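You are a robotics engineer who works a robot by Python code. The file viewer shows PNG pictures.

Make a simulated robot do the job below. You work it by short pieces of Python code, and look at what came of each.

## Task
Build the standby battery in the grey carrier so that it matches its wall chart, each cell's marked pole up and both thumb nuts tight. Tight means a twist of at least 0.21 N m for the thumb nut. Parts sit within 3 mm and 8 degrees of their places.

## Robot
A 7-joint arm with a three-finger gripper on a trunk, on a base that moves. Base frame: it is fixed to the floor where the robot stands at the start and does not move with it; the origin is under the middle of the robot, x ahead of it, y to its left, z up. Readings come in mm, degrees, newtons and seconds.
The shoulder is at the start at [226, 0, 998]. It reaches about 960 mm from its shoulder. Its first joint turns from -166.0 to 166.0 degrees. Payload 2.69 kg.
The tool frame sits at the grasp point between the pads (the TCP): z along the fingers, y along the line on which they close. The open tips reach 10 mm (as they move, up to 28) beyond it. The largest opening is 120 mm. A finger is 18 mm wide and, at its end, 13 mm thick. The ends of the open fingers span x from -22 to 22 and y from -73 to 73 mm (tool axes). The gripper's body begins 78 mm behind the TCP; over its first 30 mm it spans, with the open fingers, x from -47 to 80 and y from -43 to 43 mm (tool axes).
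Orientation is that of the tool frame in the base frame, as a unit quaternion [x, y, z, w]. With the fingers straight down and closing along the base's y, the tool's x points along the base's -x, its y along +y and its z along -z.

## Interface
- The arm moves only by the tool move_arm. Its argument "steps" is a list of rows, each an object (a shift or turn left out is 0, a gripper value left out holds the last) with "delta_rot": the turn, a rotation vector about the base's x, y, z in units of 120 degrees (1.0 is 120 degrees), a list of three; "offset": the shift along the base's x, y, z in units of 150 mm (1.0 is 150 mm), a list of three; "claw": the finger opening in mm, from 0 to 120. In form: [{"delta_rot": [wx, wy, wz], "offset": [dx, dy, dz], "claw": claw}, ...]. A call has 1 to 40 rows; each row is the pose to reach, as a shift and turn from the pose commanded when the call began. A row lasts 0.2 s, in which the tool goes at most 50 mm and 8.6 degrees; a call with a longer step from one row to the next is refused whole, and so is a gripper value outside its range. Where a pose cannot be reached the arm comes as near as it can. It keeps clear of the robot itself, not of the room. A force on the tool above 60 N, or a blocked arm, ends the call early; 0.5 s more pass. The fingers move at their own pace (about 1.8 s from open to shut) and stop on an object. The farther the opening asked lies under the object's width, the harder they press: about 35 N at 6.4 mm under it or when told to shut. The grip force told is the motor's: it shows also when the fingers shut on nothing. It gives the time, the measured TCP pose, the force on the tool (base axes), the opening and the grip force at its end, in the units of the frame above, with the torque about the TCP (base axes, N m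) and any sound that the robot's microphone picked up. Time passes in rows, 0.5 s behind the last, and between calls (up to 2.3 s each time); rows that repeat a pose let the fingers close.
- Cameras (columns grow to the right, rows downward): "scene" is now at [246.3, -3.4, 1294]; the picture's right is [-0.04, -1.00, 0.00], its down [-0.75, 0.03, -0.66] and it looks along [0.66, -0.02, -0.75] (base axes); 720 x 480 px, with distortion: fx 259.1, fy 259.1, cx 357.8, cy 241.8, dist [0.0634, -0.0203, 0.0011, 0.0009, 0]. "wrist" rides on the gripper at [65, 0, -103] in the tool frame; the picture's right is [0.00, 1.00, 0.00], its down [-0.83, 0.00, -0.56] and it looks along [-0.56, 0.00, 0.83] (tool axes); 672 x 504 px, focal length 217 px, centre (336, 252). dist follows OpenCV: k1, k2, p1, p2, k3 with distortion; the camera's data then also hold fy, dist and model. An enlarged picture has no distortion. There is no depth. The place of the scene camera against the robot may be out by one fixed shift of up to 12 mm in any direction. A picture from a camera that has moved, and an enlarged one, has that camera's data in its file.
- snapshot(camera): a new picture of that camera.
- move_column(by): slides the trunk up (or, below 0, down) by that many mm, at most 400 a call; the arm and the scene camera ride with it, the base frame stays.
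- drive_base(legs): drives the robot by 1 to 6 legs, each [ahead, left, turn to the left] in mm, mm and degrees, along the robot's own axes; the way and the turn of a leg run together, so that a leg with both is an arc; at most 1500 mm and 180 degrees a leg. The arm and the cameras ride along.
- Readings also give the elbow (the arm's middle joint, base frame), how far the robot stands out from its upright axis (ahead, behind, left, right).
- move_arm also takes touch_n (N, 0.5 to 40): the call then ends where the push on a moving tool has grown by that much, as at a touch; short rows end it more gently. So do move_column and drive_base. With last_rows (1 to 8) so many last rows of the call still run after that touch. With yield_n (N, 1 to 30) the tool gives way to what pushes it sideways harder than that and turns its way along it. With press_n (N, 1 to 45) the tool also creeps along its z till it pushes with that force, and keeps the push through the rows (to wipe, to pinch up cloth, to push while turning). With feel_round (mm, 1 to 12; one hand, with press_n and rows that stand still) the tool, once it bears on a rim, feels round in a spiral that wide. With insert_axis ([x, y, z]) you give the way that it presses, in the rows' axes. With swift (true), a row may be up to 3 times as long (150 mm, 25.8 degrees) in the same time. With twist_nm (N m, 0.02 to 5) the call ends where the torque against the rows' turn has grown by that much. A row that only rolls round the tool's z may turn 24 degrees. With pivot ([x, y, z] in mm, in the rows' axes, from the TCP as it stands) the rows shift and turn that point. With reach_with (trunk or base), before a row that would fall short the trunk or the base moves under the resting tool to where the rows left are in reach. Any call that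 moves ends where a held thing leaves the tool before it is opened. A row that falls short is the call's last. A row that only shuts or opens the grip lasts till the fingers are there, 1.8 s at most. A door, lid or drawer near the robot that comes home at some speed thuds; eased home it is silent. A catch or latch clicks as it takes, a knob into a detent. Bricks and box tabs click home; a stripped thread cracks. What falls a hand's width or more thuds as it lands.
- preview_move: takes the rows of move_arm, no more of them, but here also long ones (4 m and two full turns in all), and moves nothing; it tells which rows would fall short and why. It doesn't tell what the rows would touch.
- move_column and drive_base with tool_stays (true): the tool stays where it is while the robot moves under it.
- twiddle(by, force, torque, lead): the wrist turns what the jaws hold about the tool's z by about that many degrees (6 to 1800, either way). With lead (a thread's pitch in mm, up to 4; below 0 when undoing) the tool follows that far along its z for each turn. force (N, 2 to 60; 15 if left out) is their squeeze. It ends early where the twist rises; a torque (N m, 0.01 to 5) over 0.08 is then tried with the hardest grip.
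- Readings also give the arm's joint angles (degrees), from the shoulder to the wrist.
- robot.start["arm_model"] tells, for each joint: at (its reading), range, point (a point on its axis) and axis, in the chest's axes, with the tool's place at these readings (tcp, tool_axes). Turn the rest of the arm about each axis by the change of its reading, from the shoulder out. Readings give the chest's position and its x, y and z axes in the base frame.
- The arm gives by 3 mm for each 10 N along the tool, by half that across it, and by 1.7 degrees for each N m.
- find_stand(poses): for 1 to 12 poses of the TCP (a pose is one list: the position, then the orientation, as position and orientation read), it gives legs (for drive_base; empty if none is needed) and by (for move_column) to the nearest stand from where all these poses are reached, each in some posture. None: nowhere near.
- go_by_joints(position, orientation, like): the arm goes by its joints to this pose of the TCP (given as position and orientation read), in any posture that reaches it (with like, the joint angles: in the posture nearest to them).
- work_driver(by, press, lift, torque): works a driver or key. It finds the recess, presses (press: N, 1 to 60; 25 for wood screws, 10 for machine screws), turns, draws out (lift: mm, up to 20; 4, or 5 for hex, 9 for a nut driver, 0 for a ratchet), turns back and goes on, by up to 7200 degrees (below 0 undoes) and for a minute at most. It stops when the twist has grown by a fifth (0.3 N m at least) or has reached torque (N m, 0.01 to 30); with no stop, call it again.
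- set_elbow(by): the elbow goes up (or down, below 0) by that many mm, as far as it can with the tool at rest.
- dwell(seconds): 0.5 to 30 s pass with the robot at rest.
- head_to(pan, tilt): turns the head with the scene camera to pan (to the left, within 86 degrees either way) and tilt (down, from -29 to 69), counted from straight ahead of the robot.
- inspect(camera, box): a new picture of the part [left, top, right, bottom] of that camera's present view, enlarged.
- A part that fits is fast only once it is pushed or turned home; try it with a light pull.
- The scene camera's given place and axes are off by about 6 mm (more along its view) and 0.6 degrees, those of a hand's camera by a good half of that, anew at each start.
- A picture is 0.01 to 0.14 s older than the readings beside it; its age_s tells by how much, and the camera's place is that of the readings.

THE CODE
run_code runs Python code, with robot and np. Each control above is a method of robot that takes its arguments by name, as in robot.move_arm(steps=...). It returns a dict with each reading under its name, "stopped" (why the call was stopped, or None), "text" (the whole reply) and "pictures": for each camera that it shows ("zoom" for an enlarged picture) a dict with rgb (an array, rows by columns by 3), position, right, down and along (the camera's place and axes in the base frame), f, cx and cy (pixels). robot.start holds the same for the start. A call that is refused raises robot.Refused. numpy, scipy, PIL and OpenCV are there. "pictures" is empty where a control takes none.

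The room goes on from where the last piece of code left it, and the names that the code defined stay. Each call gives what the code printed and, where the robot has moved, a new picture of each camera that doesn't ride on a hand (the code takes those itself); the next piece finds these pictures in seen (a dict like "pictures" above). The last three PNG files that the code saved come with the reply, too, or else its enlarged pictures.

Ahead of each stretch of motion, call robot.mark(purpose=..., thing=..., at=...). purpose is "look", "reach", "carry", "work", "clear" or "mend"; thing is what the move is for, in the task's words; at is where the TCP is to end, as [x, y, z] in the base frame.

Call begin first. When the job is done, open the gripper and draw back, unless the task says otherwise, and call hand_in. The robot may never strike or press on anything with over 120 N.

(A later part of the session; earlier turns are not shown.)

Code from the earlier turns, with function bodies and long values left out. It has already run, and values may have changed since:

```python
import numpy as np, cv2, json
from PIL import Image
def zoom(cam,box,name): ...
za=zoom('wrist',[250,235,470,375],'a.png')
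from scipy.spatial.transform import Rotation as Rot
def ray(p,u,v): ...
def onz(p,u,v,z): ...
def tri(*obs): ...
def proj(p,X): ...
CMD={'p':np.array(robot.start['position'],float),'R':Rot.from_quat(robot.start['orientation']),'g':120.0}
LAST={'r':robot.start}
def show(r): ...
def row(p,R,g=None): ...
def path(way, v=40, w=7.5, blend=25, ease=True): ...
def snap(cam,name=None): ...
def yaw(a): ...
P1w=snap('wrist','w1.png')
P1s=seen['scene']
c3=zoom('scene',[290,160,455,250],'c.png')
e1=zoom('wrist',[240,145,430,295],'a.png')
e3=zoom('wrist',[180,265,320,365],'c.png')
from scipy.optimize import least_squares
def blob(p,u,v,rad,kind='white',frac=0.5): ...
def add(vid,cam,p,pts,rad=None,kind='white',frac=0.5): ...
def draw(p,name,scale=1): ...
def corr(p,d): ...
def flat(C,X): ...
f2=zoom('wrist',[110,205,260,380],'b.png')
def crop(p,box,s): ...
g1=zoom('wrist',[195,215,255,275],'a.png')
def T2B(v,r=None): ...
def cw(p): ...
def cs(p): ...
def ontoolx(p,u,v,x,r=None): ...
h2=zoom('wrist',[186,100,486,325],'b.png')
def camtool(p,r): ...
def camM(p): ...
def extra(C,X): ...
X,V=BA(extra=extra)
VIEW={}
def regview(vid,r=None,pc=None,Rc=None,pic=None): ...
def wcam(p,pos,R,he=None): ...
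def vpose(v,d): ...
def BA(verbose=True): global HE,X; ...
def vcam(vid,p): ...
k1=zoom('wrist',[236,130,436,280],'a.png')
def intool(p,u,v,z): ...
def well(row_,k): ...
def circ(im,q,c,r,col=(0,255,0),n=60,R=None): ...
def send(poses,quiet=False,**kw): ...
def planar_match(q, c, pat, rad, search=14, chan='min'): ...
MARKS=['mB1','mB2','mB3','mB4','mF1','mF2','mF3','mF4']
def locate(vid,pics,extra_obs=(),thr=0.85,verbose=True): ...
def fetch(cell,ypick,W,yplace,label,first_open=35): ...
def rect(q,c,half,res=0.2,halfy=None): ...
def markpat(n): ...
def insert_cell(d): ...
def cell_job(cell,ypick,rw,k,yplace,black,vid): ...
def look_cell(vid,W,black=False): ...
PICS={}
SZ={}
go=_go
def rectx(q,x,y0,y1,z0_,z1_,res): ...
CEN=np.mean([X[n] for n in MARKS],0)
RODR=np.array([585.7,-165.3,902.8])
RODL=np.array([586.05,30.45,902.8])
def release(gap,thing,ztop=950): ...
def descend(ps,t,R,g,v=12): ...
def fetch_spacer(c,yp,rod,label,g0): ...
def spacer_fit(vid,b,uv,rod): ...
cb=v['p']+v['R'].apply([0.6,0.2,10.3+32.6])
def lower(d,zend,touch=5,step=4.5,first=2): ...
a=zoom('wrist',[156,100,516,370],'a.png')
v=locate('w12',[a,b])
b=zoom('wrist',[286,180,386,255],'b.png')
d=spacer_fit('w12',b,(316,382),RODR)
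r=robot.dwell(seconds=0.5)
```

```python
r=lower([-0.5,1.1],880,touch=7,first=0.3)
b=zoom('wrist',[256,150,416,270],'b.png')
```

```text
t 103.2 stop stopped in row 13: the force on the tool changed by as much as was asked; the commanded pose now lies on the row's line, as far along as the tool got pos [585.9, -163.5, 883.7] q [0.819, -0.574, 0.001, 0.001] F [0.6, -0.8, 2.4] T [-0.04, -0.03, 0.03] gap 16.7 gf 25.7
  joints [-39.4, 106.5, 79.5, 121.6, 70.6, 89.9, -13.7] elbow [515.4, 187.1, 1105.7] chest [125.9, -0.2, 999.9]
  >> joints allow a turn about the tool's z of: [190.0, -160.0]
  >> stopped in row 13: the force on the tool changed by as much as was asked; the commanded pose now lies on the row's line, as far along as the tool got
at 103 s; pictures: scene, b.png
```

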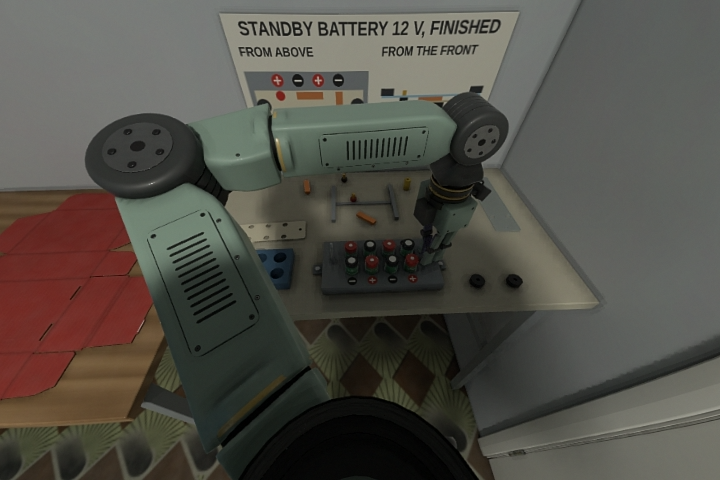

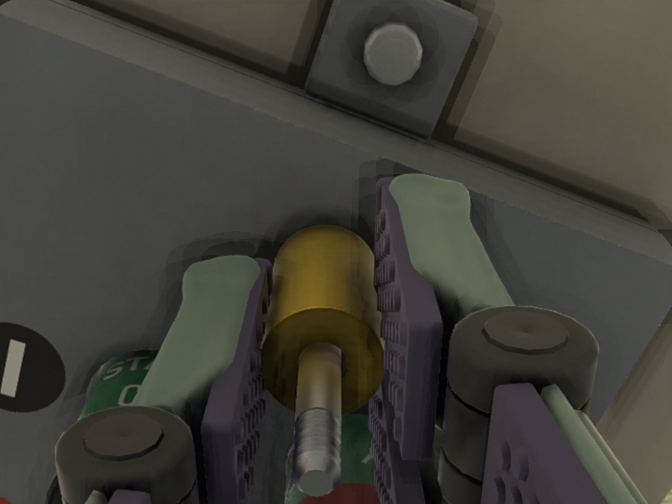

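```python
_go=go
def go(*a,**k):
    PICK['r']=LAST['r'];PICK['cmd']=CMD['p'].copy()
    PICK['z']=robot.inspect(camera='wrist',box=[286,180,386,255])['pictures']['zoom']
    PICK['w']=snap('wrist')
    return _go(*a,**k)
PICK={}
BIAS=np.array([0.6,0.2,0.3])
r=fetch_spacer([860,-174.8],70,RODL,'yellow spacer for the left rod',28)
go=_go
regview('w13');a=zoom('wrist',[156,20,516,290],'a.png');PICS['w13']=a
v=locate('w13',[a])
b=zoom('wrist',[286,180,386,255],'b.png')
Image.fromarray(PICK['w']['rgb']).save('c.png')
```

```text
t 108.4 stop None pos [859.7, -174.4, 861.9] q [-0.573, 0.82, -0.001, -0.001] F [-0.3, -0.4, -0.2] T [0.03, 0.01, -0.01] gap 16.1 gf 20.4
  joints [-13.7, 98.6, 87.9, 57.5, 83.7, 96.4, 65.8] elbow [579.5, 48.8, 1055.4] chest [125.9, -0.2, 1000.0]
  >> mean force: [0.1, -0.14, -0.07]
  >> joints allow a turn about the tool's z of: [100.0, -240.0]
t 112.2 stop None pos [586.8, 31.5, 953.0] q [-0.573, 0.82, 0.0, -0.002] F [0.0, -0.7, -0.7] T [-0.01, 0.01, -0.01] gap 16.1 gf 20.7
  joints [-71.0, 107.4, 67.4, 122.2, 62.8, 98.7, 53.3] elbow [365.8, 309.8, 1117.1] chest [126.7, 0.0, 997.0]
  >> joints allow a turn about the tool's z of: [120.0, -50.0]
w13 ['mB1', 'mB2', 'mB3', 'mF1', 'mF2'] maxres 0.7 true-cmd [0.48 1.32 0.96] true-meas [-0.87  0.07  0.96]
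at 112 s; pictures: scene, a.png, b.png, c.png
```

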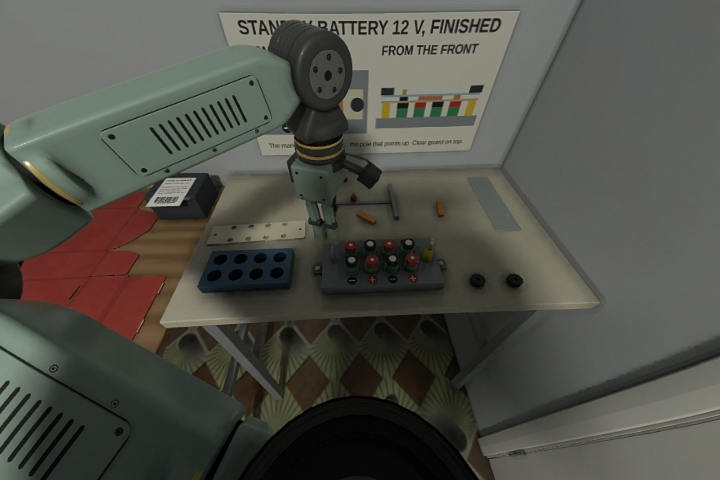

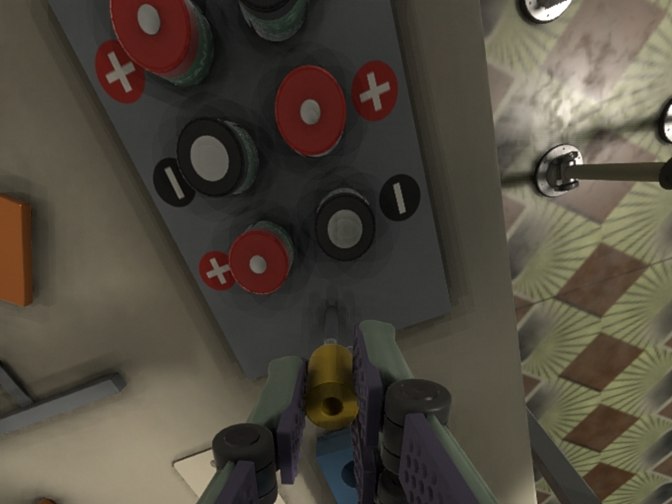

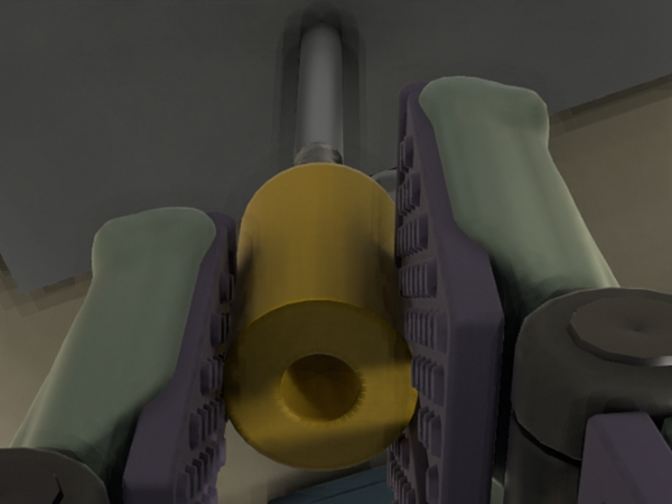

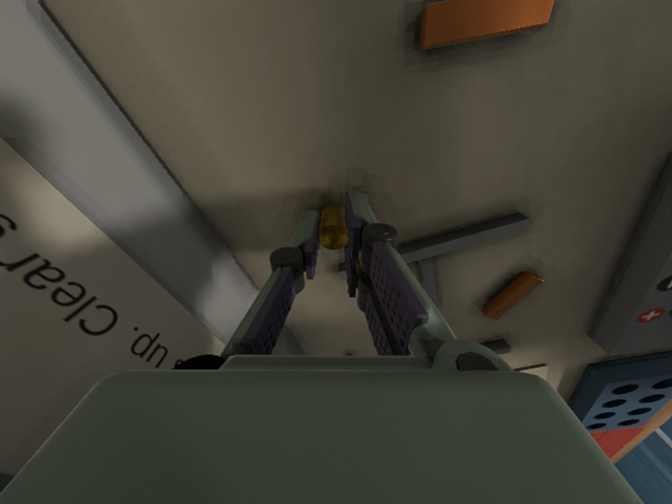

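```python
v=VIEW['w13'];top=intool(b,320,388,10.3);print(top)
d=RODL-(v['p']+v['R'].apply(top+[0,0,32.6]));print(d)
r=lower(d,880,touch=7)
b=zoom('wrist',[256,150,416,270],'b.png')
```

```text
[-9.99021734e-03  6.02067487e-01  1.03000000e+01]
[ 0.75301533 -1.28919198 -8.2642363 ]
t 114.0 stop stopped in row 7: the force on the tool changed by as much as was asked; the commanded pose now lies on the row's line, as far along as the tool got pos [587.6, 29.1, 933.9] q [-0.573, 0.82, -0.001, -0.001] F [-0.5, 0.7, 1.5] T [0.05, 0.0, -0.03] gap 16.1 gf 19.9
  joints [-70.8, 106.2, 69.5, 123.8, 64.9, 97.2, 52.6] elbow [370.7, 310.2, 1110.0] chest [126.5, 0.0, 997.0]
  >> joints allow a turn about the tool's z of: [120.0, -60.0]
  >> stopped in row 7: the force on the tool changed by as much as was asked; the commanded pose now lies on the row's line, as far along as the tool got
at 114 s; pictures: scene, b.png
```

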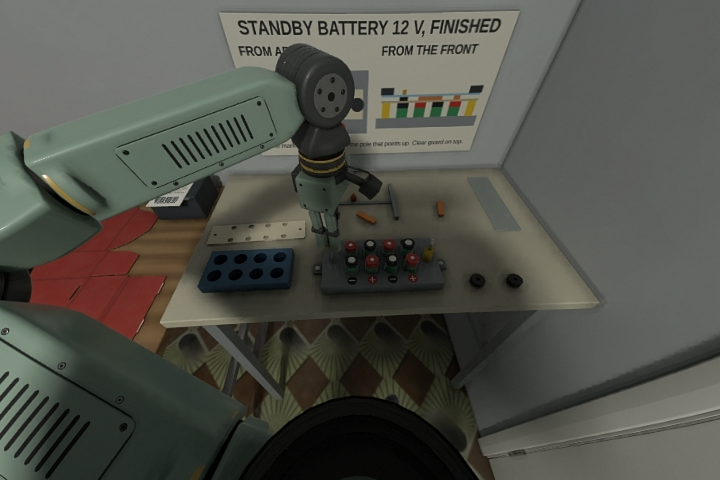

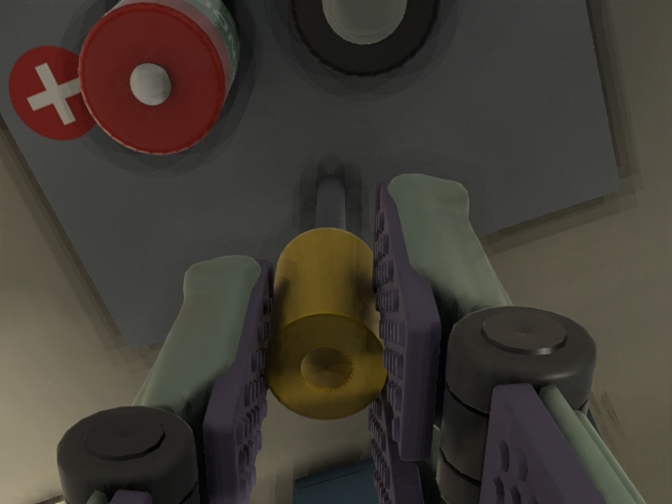

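```python
regview('w14');a=zoom('wrist',[156,20,516,290],'a.png');PICS['w14']=a
v=locate('w14',[a,b])
b=zoom('wrist',[286,180,386,255],'b.png')
top=intool(b,320,388,10.3)
d=RODL-(v['p']+v['R'].apply(top+[0,0,32.6]));print(d)
spacer_fit('w14',b,(320,388),RODL)
```

```text
w14 ['mB1', 'mB2', 'mB3', 'mF1', 'mF2'] maxres 0.85 true-cmd [-0.    0.48  1.28] true-meas [-1.4   0.34  1.28]
[ 0.43602835  0.85699219 10.5221451 ]
top in tool [-0.3  0.6 10.8] d [ 0.33  0.59 11.02]
at 114 s; pictures: a.png, b.png
```

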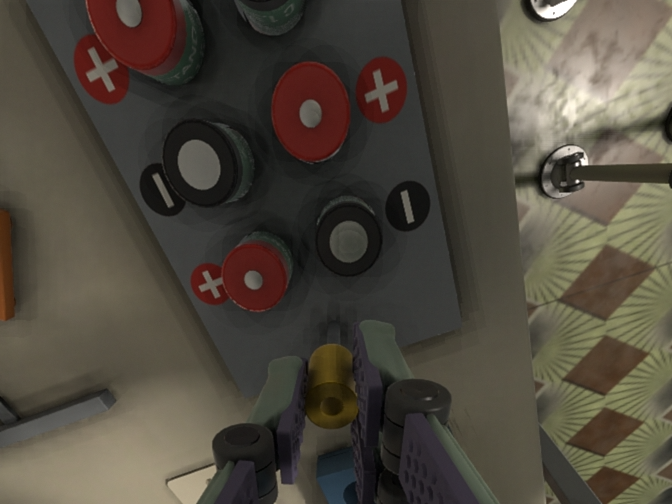

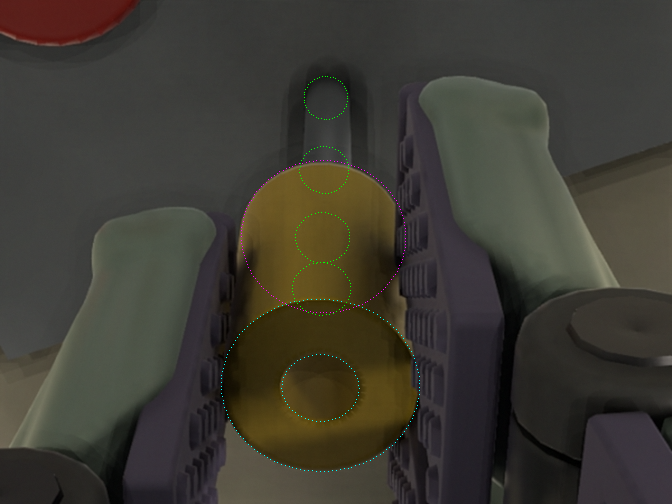

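```python
r=lower([-0.1,0.95],880,touch=7,first=0.3)
b=zoom('wrist',[256,150,416,270],'b.png')
```

```text
t 117.3 stop stopped in row 13: the force on the tool changed by as much as was asked; the commanded pose now lies on the row's line, as far along as the tool got pos [587.4, 29.8, 885.9] q [-0.573, 0.82, -0.001, -0.001] F [0.5, 0.8, 0.7] T [0.01, -0.03, 0.0] gap 16.1 gf 20.2
  joints [-71.0, 103.0, 75.2, 127.3, 70.6, 93.5, 51.5] elbow [372.4, 321.3, 1086.3] chest [126.6, 0.0, 997.0]
  >> joints allow a turn about the tool's z of: [120.0, -90.0]
  >> stopped in row 13: the force on the tool changed by as much as was asked; the commanded pose now lies on the row's line, as far along as the tool got
at 117 s; pictures: scene, b.png
```

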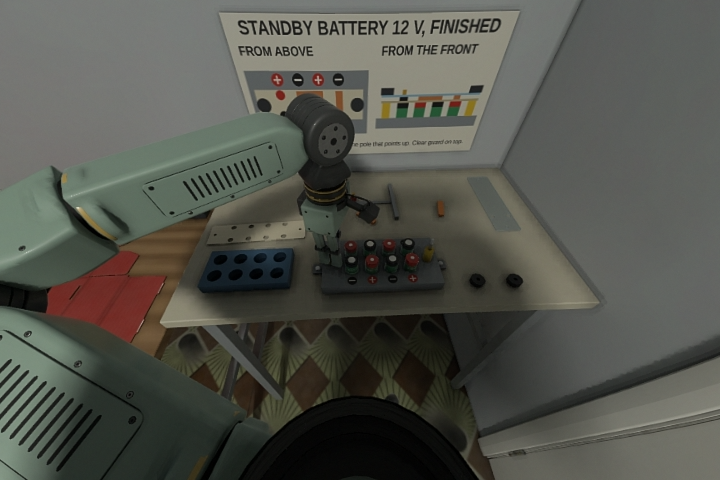

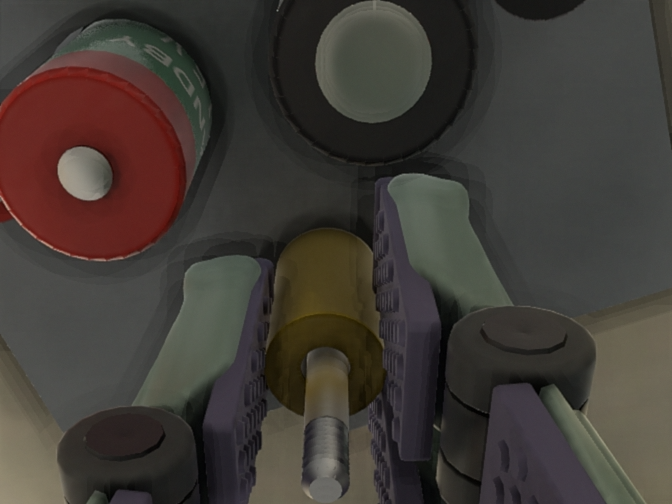

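```python
def toolx(p,u,v,x):
    o,d=ray(wcam(p,np.zeros(3),Rot.identity()),u,v);return o+d*(x-o[0])/d[0]
K=[(119.9,toolx(f2,213,212,10.3)),(37.9,toolx(h2,168,343,10.3)),(24.8,toolx(k1,136,412,10.3))]
bb=zoom('wrist',[256,150,416,270],'b.png');K.append((16.1,toolx(bb,122,432,10.3)))
for g,k in K: print(g,k.round(1))
print('tips',toolx(g1,373,72,9).round(1),toolx(h2,264,249,9).round(1),toolx(k1,264,275,9).round(1),toolx(bb,273,260,9).round(1))
q=vcam('w1',e1)
for n,uv in dict(a=(113,367),b=(602,349),c=(586,451),d=(134,465),h1=(223,379),h2=(487,370),h3=(234,447),h4=(482,438),e1=(210,379),e2=(237,379),r1=(141,417),r2=(157,417)).items(): print(n,onz(q,*uv,823.7).round(1))
print(onz(q,350,357,823.7),onz(q,357,458,823.7))
```

```text
119.9 [ 10.3 -73.1 -40.1]
37.9 [ 10.3 -32.3 -22. ]
24.8 [ 10.3 -25.3 -21.5]
16.1 [ 10.3 -21.4 -21.6]
tips [  9.  -60.4  10.5] [  9.  -19.2  29.3] [  9.  -12.   28.3] [ 9.  -7.8 28.3]
a [678.7 100.9 823.7]
b [667.5 318.5 823.7]
c [726.5 322.8 823.7]
d [737.3 101.5 823.7]
h1 [685.  149.8 823.7]
h2 [679.1 269.1 823.7]
h3 [725.3 151.8 823.7]
h4 [718.7 271.3 823.7]
e1 [685.  143.9 823.7]
e2 [684.9 156.2 823.7]
r1 [707.2 109.3 823.7]
r2 [707.1 116.9 823.7]
[672.56119469 207.34804214 823.7       ] [731.8888694  211.56928442 823.7       ]
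at 117 s; pictures: b.png
```

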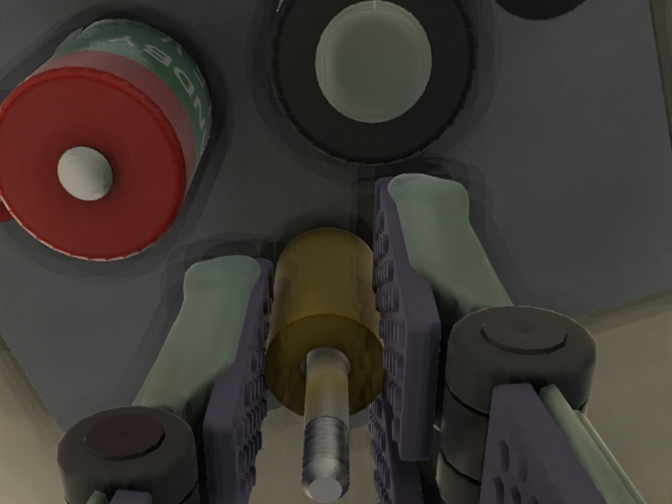

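```python
def ext(g): return 28.3-(71-np.sqrt(71**2-((g-24)/2)**2))
PC=(X['pL']+X['pR'])/2;pyaw=90+np.degrees(np.arctan2(X['pR'][0]-X['pL'][0],X['pL'][1]-X['pR'][1]));print(PC,pyaw)
release(28,'yellow spacer');p=CMD['p'].copy();R=CMD['R']
t=np.array([PC[0],PC[1],852])-BIAS
robot.mark(purpose='reach',thing='cream plate',at=[PC[0],PC[1],846])
ps=path([(p+[0,0,40],R,28),(np.r_[p[:2],955],R,36),(np.r_[t[:2],925],yaw(pyaw),70),(np.r_[t[:2],872],yaw(pyaw),70)],v=32,blend=22)
ps=descend(ps,t,yaw(pyaw),70,v=10)
r=send(ps)
def feel_down(zend,touch=2.5,step=2):
    p=CMD['p'].copy();R=CMD['R']
    return send([(np.r_[p[:2],z],R) for z in np.arange(p[2]-step,zend-step+0.01,-step)],touch_n=touch)
r=feel_down(838)
a=snap('wrist','a.png')
```

```text
[702.33996244 210.68910185 823.62368551] 92.7792193208729
t 121.4 stop None pos [702.9, 209.6, 851.4] q [0.723, -0.69, 0.001, -0.001] F [0.4, 0.6, 0.2] T [-0.02, 0.04, -0.01] gap 70.1 gf 0.0
  joints [-73.2, 98.4, 84.4, 97.4, 81.0, 94.3, 62.3] elbow [364.1, 330.1, 1053.1] chest [126.5, 0.0, 997.1]
  >> joints allow a turn about the tool's z of: [110.0, -240.0]
t 123.0 stop stopped in row 5: the force on the tool changed by as much as was asked; the commanded pose now lies on the row's line, as far along as the tool got pos [702.7, 209.7, 845.1] q [0.723, -0.69, 0.001, -0.001] F [-0.1, -0.2, 0.3] T [-0.03, -0.02, 0.0] gap 70.1 gf 1.0
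  joints [-73.2, 98.0, 84.9, 97.7, 81.4, 93.9, 62.2] elbow [363.3, 327.0, 1049.9] chest [126.6, 0.0, 997.0]
  >> joints allow a turn about the tool's z of: [110.0, -240.0]
  >> stopped in row 5: the force on the tool changed by as much as was asked; the commanded pose now lies on the row's line, as far along as the tool got
at 123 s; pictures: scene, a.png
```

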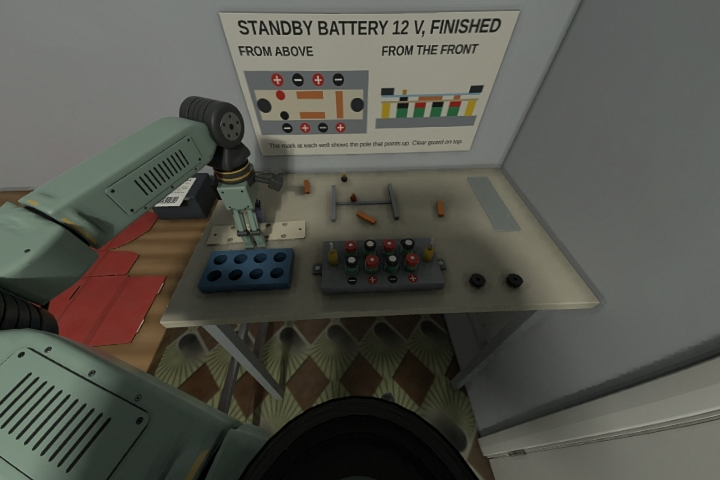

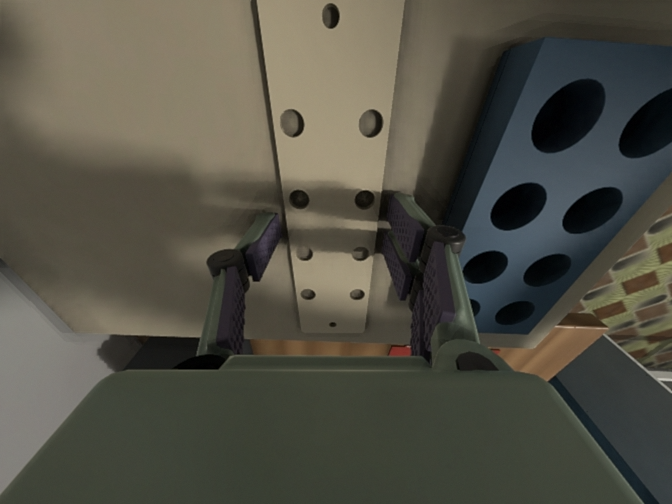

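```python
p=CMD['p'].copy();R=CMD['R']
r=send([(p+[0,0,1.4],R,64),(p+[0,0,1.4],R,50)])
if 54<r['finger_gap']<61:
    robot.mark(purpose='carry',thing='cream plate',at=[CEN[0],CEN[1],902])
    w_=CEN[:2]-BIAS[:2]
    r=go((p+[0,0,25],R),(np.r_[p[:2],952],R),(np.r_[w_,955],yaw(90)),(np.r_[w_,937],yaw(90)),v=28,blend=35,hold=1)
    regview('w15');PICS['w15']=a=zoom('wrist',[176,0,496,240],'a.png');PICS['w15b']=b=zoom('wrist',[216,170,456,350],'b.png')
    v=locate('w15',[a,b])
```

```text
t 123.8 stop None pos [702.9, 209.9, 848.0] q [0.723, -0.69, 0.001, -0.001] F [-1.2, -0.1, 0.1] T [-0.03, 0.05, -0.01] gap 58.7 gf 29.7
  joints [-73.2, 98.1, 84.8, 97.6, 81.3, 94.0, 62.3] elbow [363.7, 330.0, 1051.9] chest [126.6, 0.0, 997.1]
  >> joints allow a turn about the tool's z of: [110.0, -240.0]
t 127.6 stop None pos [586.3, -68.2, 937.3] q [0.708, -0.706, -0.002, 0.0] F [0.4, 0.0, -1.1] T [0.0, 0.01, -0.04] gap 58.7 gf 28.6
  joints [-56.2, 109.8, 71.0, 122.8, 63.1, 94.5, 19.0] elbow [440.6, 260.6, 1127.4] chest [126.7, 0.0, 996.8]
  >> joints allow a turn about the tool's z of: [160.0, -190.0]
w15 [] maxres None true-cmd [ 0.49 -0.28  0.15] true-meas [-0.49  0.28 -0.15]
at 128 s; pictures: scene, a.png, b.png
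```

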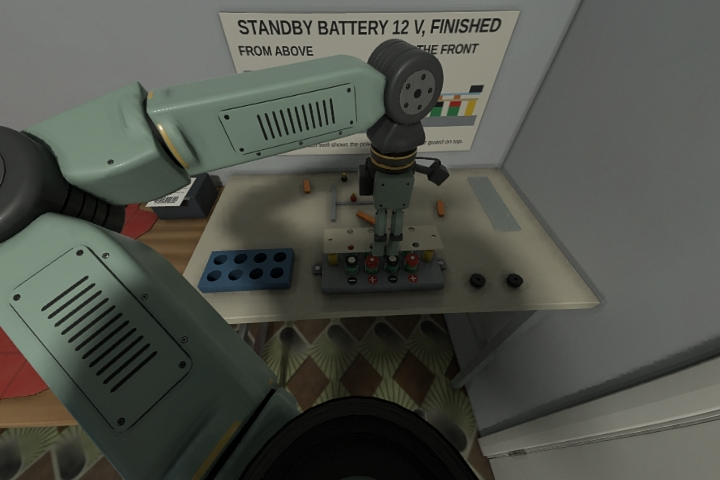

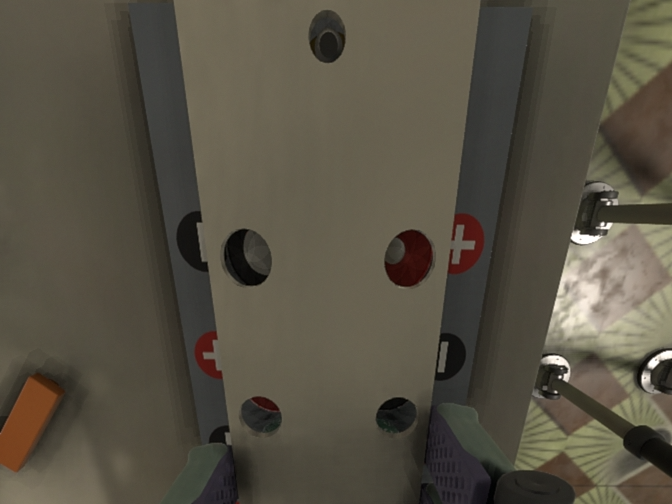

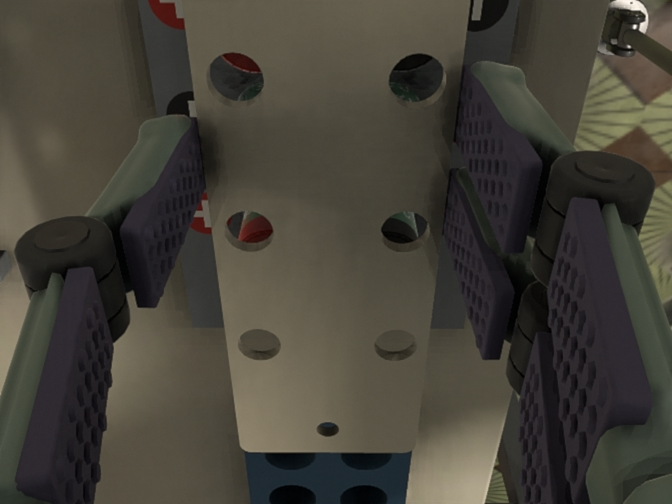

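```python
def grab(cam,box): return robot.inspect(camera=cam,box=box)['pictures']['zoom']
WA=[grab('wrist',b_) for b_ in ([290,0,370,60],[240,85,330,190],[335,85,425,190],[266,175,406,345])]
SA=[grab('scene',b_) for b_ in ([310,218,390,298],[375,215,455,295])]
Image.fromarray(WA[0]['rgb']).save('a.png');Image.fromarray(SA[0]['rgb']).save('b.png');Image.fromarray(SA[1]['rgb']).save('c.png')
```

```text
at 128 s; pictures: a.png, b.png, c.png
```

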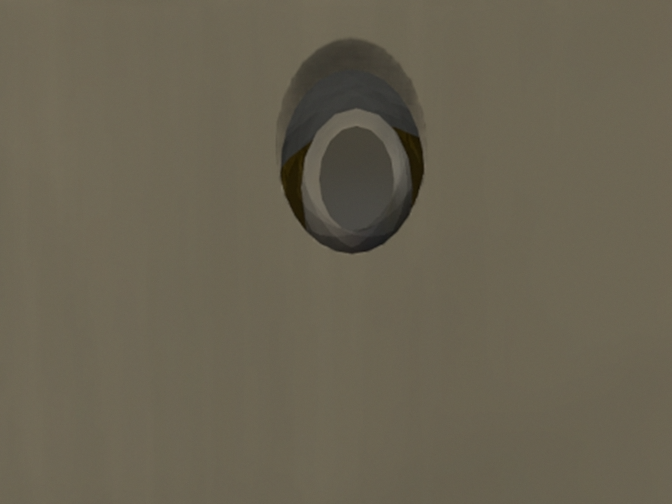

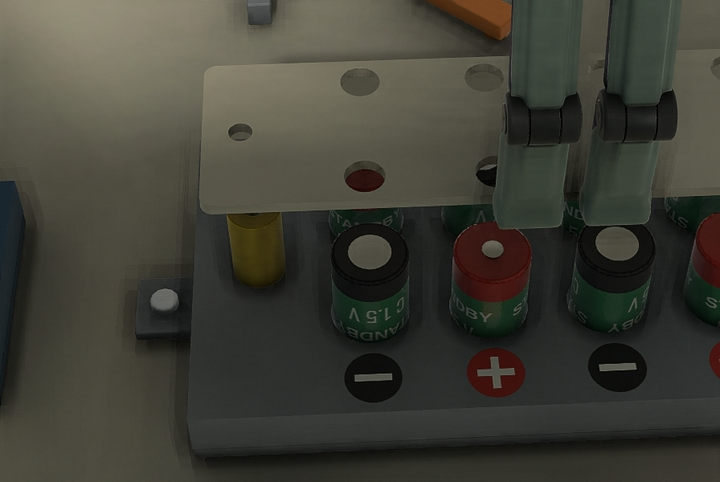

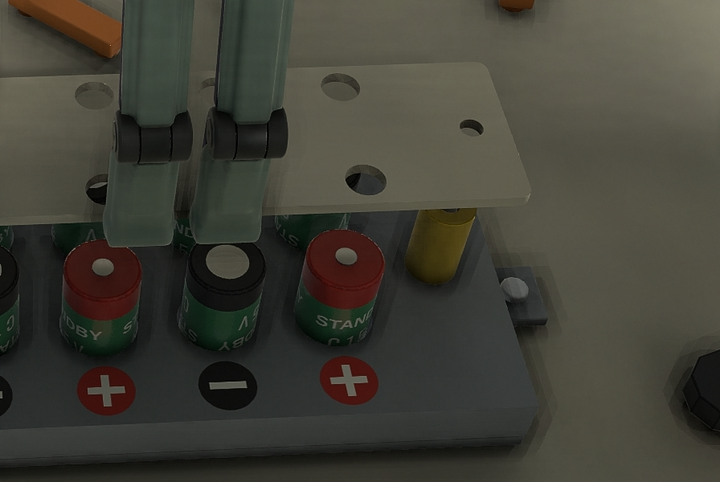

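```python
def projN(q,P):
    D=np.asarray(P,float)-q['position'];z=D@q['along']
    return np.stack([q['cx']+q['f']*(D@q['right'])/z,q['cy']+q['f']*(D@q['down'])/z],-1)
def ring(c,r,n=36):
    t=np.linspace(0,2*np.pi,n,endpoint=False)
    P=np.array(c)+r*np.stack([np.cos(t),np.sin(t),0*t],1);T=np.stack([-np.sin(t),np.cos(t),0*t],1)
    return P,T
def edges(img,uv,nrm,k):
    s=np.arange(-k-2,k+2.01,0.5);g=img
    U=(uv[:,0,None]+nrm[:,0,None]*s).astype(np.float32);Vv=(uv[:,1,None]+nrm[:,1,None]*s).astype(np.float32)
    prof=cv2.remap(g,U,Vv,cv2.INTER_LINEAR)
    G=np.linalg.norm(prof[:,4:]-prof[:,:-4],axis=2);ss=s[2:-2]
    G=G*(1-0.3*(ss/k)**2)
    i=G[:,1:-1].argmax(1)+1;a=np.arange(len(i));l,m,r_=G[a,i-1],G[a,i],G[a,i+1]
    off=ss[i]+0.5*np.clip(0.5*(l-r_)/np.minimum(l-2*m+r_,-1e-6),-1,1)
    ok=(uv[:,0]>k+3)&(uv[:,0]<img.shape[1]-k-3)&(uv[:,1]>k+3)&(uv[:,1]<img.shape[0]-k-3)
    return off,m,ok
def edgefit(model,x0,prior,pics,ks=(2.0,1.2,0.7,0.5),gmin=6,loss=0.25):
    # model(x) -> list per picture of (camera, P, T, visible); ks: search reach in mm
    x=np.array(x0,float);imgs=[cv2.GaussianBlur(p['rgb'].astype(np.float32),(0,0),1.0) for p in pics]
    for k in ks:
        tg=[]
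        for img,(q,P,T,vis) in zip(imgs,model(x)):
            uv=projN(q,P);t=projN(q,P+0.01*T)-uv;t/=np.linalg.norm(t,axis=1)[:,None];n=np.stack([t[:,1],-t[:,0]],1)
            sc=q['f']/np.median(np.linalg.norm(P-q['position'],axis=1))
            off,m,ok=edges(img,uv,n,max(2,round(k*sc)));ok&=vis&(m>gmin)
            tg.append((uv+n*off[:,None],n,ok,sc))
        def res(x):
            out=[(((projN(q,P)-e)*n).sum(1)/sc)[ok]/loss for (q,P,T,vis),(e,n,ok,sc) in zip(model(x),tg)]
            return np.r_[np.concatenate(out),prior(x)*2]
        s=least_squares(res,x,loss='cauchy');x=s.x
    print('edges used',[int(t[2].sum()) for t in tg],'median res mm',np.median(np.abs(s.fun))*loss)
    return x
def overlay(model,x,pics):
    out=[]
    for p,(q,P,T,vis) in zip(pics,model(x)):
        im=p['rgb'].copy()
        for u,v in projN(q,P[vis]):
            if 0<=u<im.shape[1]-1 and 0<=v<im.shape[0]-1: im[int(round(v)),int(round(u))]=(0,255,0)
        out.append(im)
    return out
def sheet_points(q,c,R,holes,th=4,clear=False):
    # rims of the see-through part of each hole; c is the middle of the top face
    o=R.inv().apply(q['position']-c);Ps=[];Ts=[];Vs=[]
    for hx,hy,hr in holes:
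        for z,z2 in ((0,-th),(-th,0)):
            P,T=ring([hx,hy,z],hr);Q=o+(P-o)*((z2-o[2])/(z-o[2]))
            Ps.append(P);Ts.append(T);Vs.append((np.hypot(Q[:,0]-hx,Q[:,1]-hy)<hr-0.05)|clear)
    return c+R.apply(np.vstack(Ps)),R.apply(np.vstack(Ts)),np.concatenate(Vs)
def mark_points(q,c,R,hw=29.5,hl=110,names=MARKS):
    P,T=map(np.vstack,zip(*[ring(X[n],9.5) for n in names]))
    o=R.inv().apply(q['position']-c);L=R.inv().apply(P-c);vis=np.ones(len(P),bool)
    for z in (0,-4):
        Q=o+(L-o)*((z-o[2])/(L[:,2]-o[2]))[:,None];vis&=~((abs(Q[:,0])<hw+0.8)&(abs(Q[:,1])<hl))
    return P,T,vis
def cat(*a): return tuple(np.concatenate(z) for z in zip(*a))
def plate_holes(r1,r2): return [(sx*20,y,r1) for sx in (-1,1) for y in (-60,-20,20,60)]+[(0,98,r2),(0,-98,r2)]
v=VIEW['w15']
def model(x):
    c=np.array([CEN[0],CEN[1],915])+x[:3];R=Rot.from_rotvec(np.radians(x[3:6]));H=plate_holes(6.1+x[15],3.7+x[16]);out=[]
    tp,tR=vpose(v,x[6:12])
    for i,p in enumerate(WA):
        q=wcam(p,tp,tR);parts=[sheet_points(q,c,R,H),mark_points(q,c,R,names=['mB4','mF4','mB3','mF3'])]
        if i==0: P,T=ring(RODR,2.0+x[17]);parts.append((P,T,np.ones(len(P),bool)))
        out.append((q,*cat(*parts)))
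    for p in SA:
        q=cs(p);q['position']=q['position']+x[12:15]
        out.append((q,*cat(sheet_points(q,c,R,[h for h in H if abs(h[1])>30]),mark_points(q,c,R,names=MARKS[4:]))))
    return out
prior=lambda x:x/np.array([5,5,5,2,2,2,1,1,1,.15,.15,.15,1,1,1,.5,.5,.5])
x=edgefit(model,np.zeros(18),prior,WA+SA,ks=(2.5,2,1.2,0.7,0.5))
print(x.round(2))
c=np.array([CEN[0],CEN[1],915])+x[:3];R=Rot.from_rotvec(np.radians(x[3:6]))
print('L',(RODL-c-R.apply([0,98,-4])).round(2),'R',(RODR-c-R.apply([0,-98,-4])).round(2))
o=overlay(model,x,WA+SA)
Image.fromarray(np.vstack([np.hstack(o[:2]),np.hstack(o[2:4])])).save('a.png');Image.fromarray(np.hstack(o[4:])).save('b.png')
```

```text
edges used [61, 67, 71, 208, 196, 194] median res mm 0.037729172861232424
[ 0.23  0.9  -2.19  0.24  0.22  0.14  0.26  0.28  0.68  0.2   0.34  0.03
  0.13  0.12 -0.15  0.17  0.01  0.48]
L [ 0.16 -1.02 -6.42] R [-0.68 -0.78 -5.61]
at 128 s; pictures: a.png, b.png
```

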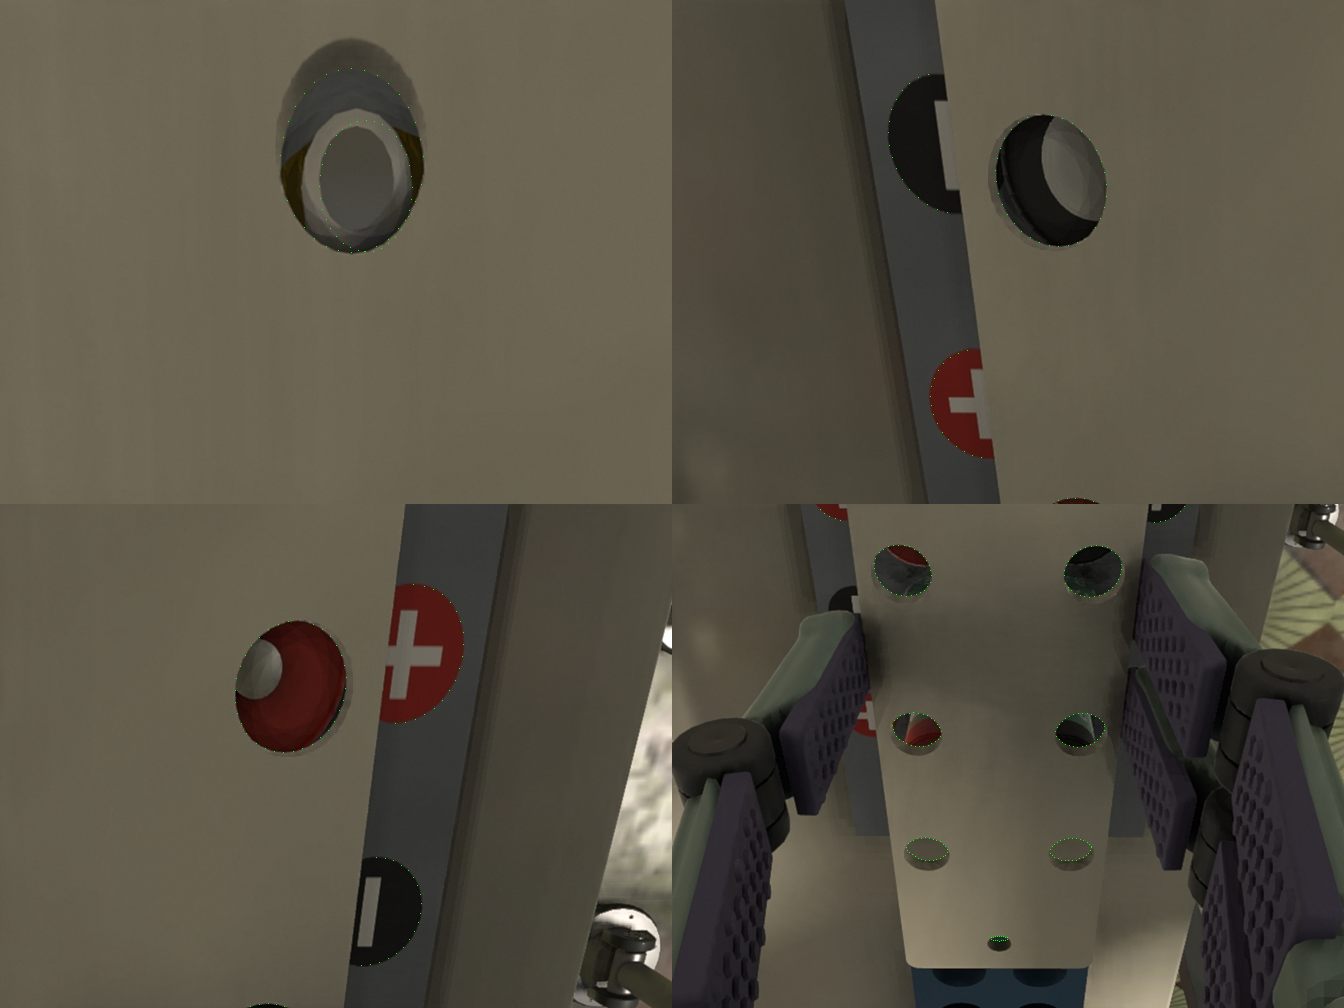

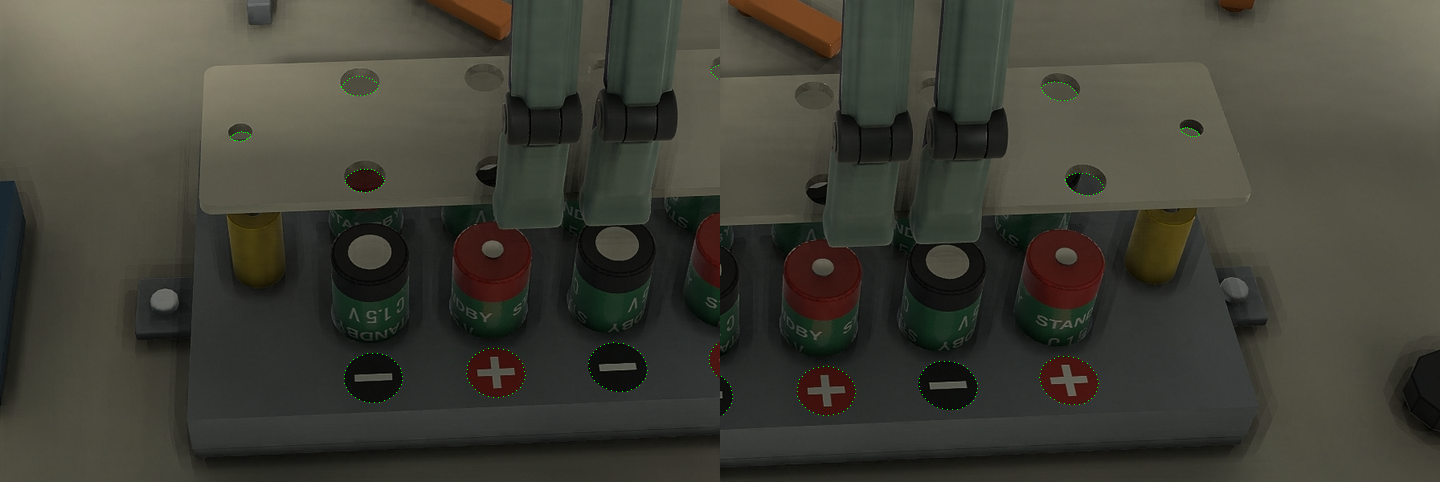

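```python
RODR=np.array([586.0,-165.5,902.8])
def lower(d,zend,touch=5,step=4.5,first=2,rot=None):
    p=CMD['p']+[d[0],d[1],0];R=CMD['R'] if rot is None else Rot.from_rotvec(np.radians(rot))*CMD['R']
    ps=[(p+[0,0,-first],R)]+[(np.r_[p[:2],z],R) for z in np.arange(p[2]-first-step,zend-step+0.01,-step)]
    return send(ps,touch_n=touch)
z_before=LAST['r']['position'][2]
r=lower([-0.15,-0.9],899,touch=4,step=3.5,first=1.5,rot=[-0.2,-0.2,-0.14])
print('went down',z_before-r['position'][2],'of 32.5')
a=zoom('wrist',[176,0,496,240],'a.png');b=zoom('scene',[310,215,455,305],'b.png')
```

```text
t 130.6 stop stopped in row 12: the force on the tool changed by as much as was asked; the commanded pose now lies on the row's line, as far along as the tool got pos [585.7, -68.4, 902.9] q [-0.707, 0.707, -0.004, 0.001] F [0.1, 0.9, -0.4] T [0.06, 0.03, -0.01] gap 58.7 gf 28.7
  joints [-56.4, 107.6, 74.7, 125.7, 67.1, 91.2, 18.0] elbow [440.9, 263.6, 1117.8] chest [126.6, 0.0, 996.8]
  >> joints allow a turn about the tool's z of: [160.0, -190.0]
  >> stopped in row 12: the force on the tool changed by as much as was asked; the commanded pose now lies on the row's line, as far along as the tool got
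went down 34.39999999999998 of 32.5
at 131 s; pictures: scene, a.png, b.png
```

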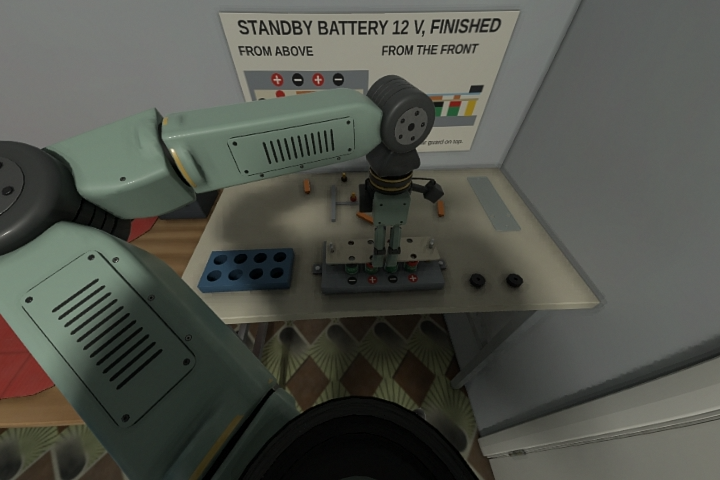

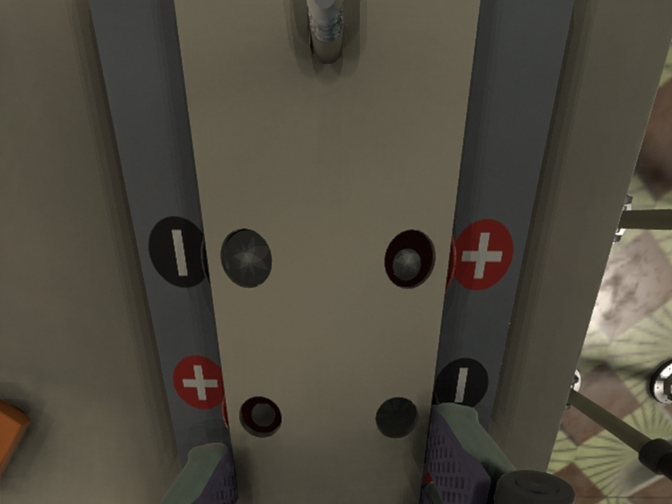

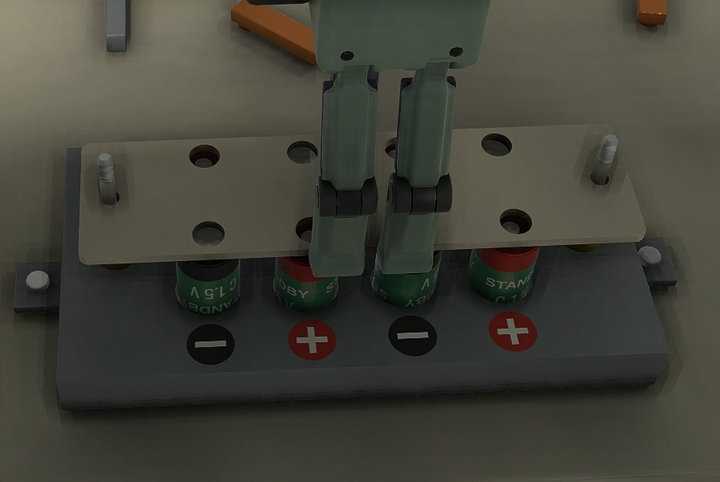

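```python
L=cs(SZ['left']);Rr=cs(SZ['right'])
def link_from(q,pts,z=830.3):
    P=np.array([onz(q,*uv,z) for uv in pts]);c=P.mean(0);u,s_,vt=np.linalg.svd(P[:,:2]-c[:2])
    a=np.degrees(np.arctan2(vt[0,1],vt[0,0]));a=(a+90)%180-90
    print(c.round(1),'angle',round(a,1),'size',s_.round(1));return c,a
L1=link_from(L,[(490,386),(516,368),(650,438),(626,458)]);link_from(cs(c3),[(290,279),(304,267),(378,306),(365,318)])
L2=link_from(Rr,[(416,236),(455,237),(462,334),(424,332)])
L3=link_from(L,[(70,122),(109,119),(120,208),(80,212)])
print('L1 z',tri((L,490,386),(vcam('w0',za),518,323)),tri((L,626,458),(vcam('w0',za),477,292)))
print('crossbar left end',tri((L,327,296),(vcam('w1',e3),277,233)),tri((L,327,310),(vcam('w1',e3),272,216)))
print('rail',tri((L,294,162),(vcam('w1',e3),344,355)),tri((L,322,162),(vcam('w1',e3),321,355)),tri((L,290,431),(vcam('w1',e3),260,98)))
print('crossbar at z',[onz(L,466,vv,zz).round(1) for vv,zz in ((292,824),(306,824),(317,819.7))])
print('red base',onz(L,467,263,830.5).round(1),'black',onz(L,393,106,830.5).round(1))
print('chart corner BR',tri((cs(P1s),473,151),(vcam('w1',P1w),49,382)))
print('table/wall',[onz(L,u,vv,819.7).round(1) for u,vv in ((100,71),(400,64),(700,56))])
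Image.fromarray(SZ['guard']['rgb']).save('a.png');Image.fromarray(SZ['nuts']['rgb']).save('b.png')
```

```text
[736.4 -50.5 830.3] angle 49.2 size [52.9 11.9]
[735.6 -50.4 830.3] angle 49.2 size [53.1 12.9]
[ 761.1 -245.9  830.3] angle -12.6 size [53.6 13.7]
[873.3 108.2 830.3] angle 8.5 size [53.7 13.9]
L1 z (array([750.5, -26. , 828.5]), [0.8, 0.8]) (array([715.6, -66.2, 826.9]), [1.9, 1.9])
crossbar left end (array([800.4,  25.8, 827.6]), [0.3, 0.3]) (array([792.2,  25.8, 827.6]), [0.4, 0.4])
rail (array([870.1,  37.5, 831.2]), [0.1, 0.1]) (array([870.9,  27.6, 830.4]), [0.3, 0.3]) (array([732.5,  37.2, 829.2]), [0.5, 0.5])
crossbar at z [array([804.1, -20.8, 824. ]), array([796.8, -20.4, 824. ]), array([796.2, -20.4, 819.7])]
red base [811.4 -21.5 830.5] black [903.3   1.8 830.5]
chart corner BR (array([ 964.8, -385.5,  871.4]), [2.3, 2.3])
table/wall [array([947.2, 113.3, 819.7]), array([946.5,  -1.3, 819.7]), array([ 946.4, -117.2,  819.7])]
at 131 s; pictures: a.png, b.png
```

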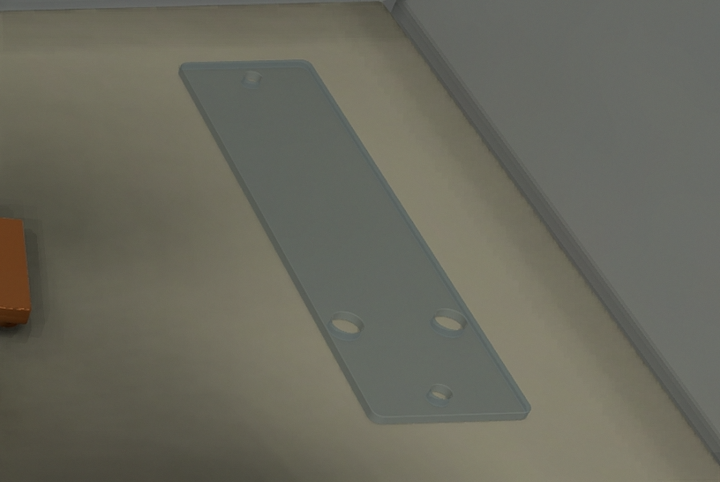

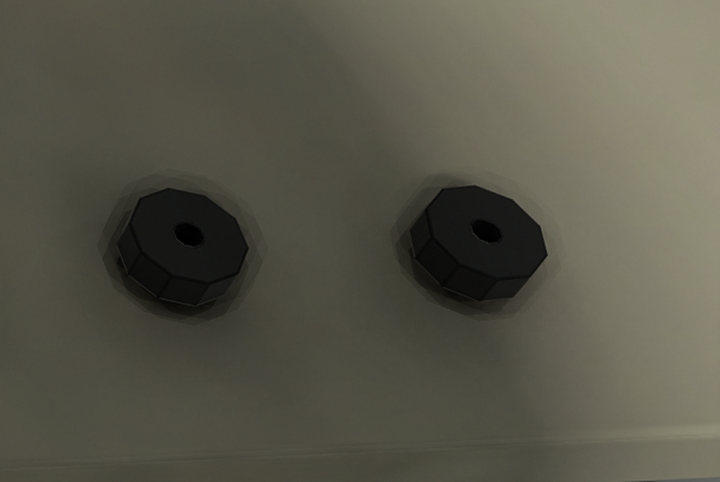

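```python
ZP=880.3
def fetch_small(c,Rp,zg,g_open,g_close,grange,tgt,Rt,label,g0,prev,zclear=930,zhover=922,zcarry=945,via=None):
    release(g0,prev,zclear);p=CMD['p'].copy();R=CMD['R']
    t=np.array([c[0],c[1],zg])-BIAS
    robot.mark(purpose='reach',thing=label,at=[c[0],c[1],zg])
    ps=path([(np.r_[p[:2],zclear+8],R,g0),(np.r_[t[:2],max(zg+60,zclear-10)],Rp,g_open),(np.r_[t[:2],zg+22],Rp,g_open)],v=34,blend=18)
    ps=descend(ps,t,Rp,g_open,v=10)
    r=send(ps+[(t,Rp,g_open),(t,Rp,g_close)])
    PICK.update(r=r,cmd=t,z=grab('wrist',[256,150,416,270]),w=snap('wrist'))
    if r['stopped'] or not(grange[0]<r['finger_gap']<grange[1]) or np.linalg.norm(r['force'])>8: print('HALT');return None
    robot.mark(purpose='carry',thing=label,at=[tgt[0],tgt[1],zg+58])
    w_=np.array(tgt[:2])-BIAS[:2]
    return go((t+[0,0,25],Rp),(np.r_[t[:2],zcarry],Rp),(np.r_[w_,zcarry],Rt),(np.r_[w_,zhover],Rt),v=30,blend=30,hold=1)
TB=np.array([CEN[0]+20,CEN[1],ZP]);TF=np.array([CEN[0]-20,CEN[1],ZP]);TR=np.array([CEN[0],CEN[1]-60,ZP])
r=fetch_small([736,-50.5],yaw(49.2),852.3,28,7,(10,16),TB,yaw(90),'orange link for the back row',68,'cream plate')
regview('w16')
WA=[grab('wrist',b_) for b_ in ([216,20,456,200],[266,150,406,300])]
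v=locate('w16',WA)
Image.fromarray(WA[0]['rgb']).save('a.png');Image.fromarray(WA[1]['rgb']).save('b.png');Image.fromarray(PICK['z']['rgb']).save('c.png')
```

```text
t 134.7 stop None pos [735.9, -51.3, 853.1] q [-0.417, 0.909, 0.0, 0.0] F [-0.4, 0.7, 0.3] T [-0.01, 0.02, 0.01] gap 14.0 gf 22.3
  joints [-44.4, 97.7, 83.3, 99.1, 81.2, 95.2, 75.3] elbow [506.3, 225.5, 1050.1] chest [126.6, 0.0, 996.8]
  >> mean force: [0.01, -0.02, -0.55]
  >> joints allow a turn about the tool's z of: [90.0, -250.0]
t 137.4 stop None pos [605.7, -68.6, 924.1] q [-0.706, 0.708, -0.001, 0.002] F [0.1, 0.8, -0.1] T [0.02, 0.0, 0.0] gap 14.0 gf 22.0
  joints [-54.8, 108.8, 74.2, 120.6, 66.0, 93.3, 21.1] elbow [447.1, 257.7, 1123.4] chest [126.5, 0.0, 996.8]
  >> joints allow a turn about the tool's z of: [150.0, -200.0]
w16 ['mB3', 'mB4', 'mB3'] maxres 0.38 true-cmd [0.69 0.18 2.1 ] true-meas [ 0.32  1.14 -0.  ]
at 137 s; pictures: scene, a.png, b.png, c.png
```

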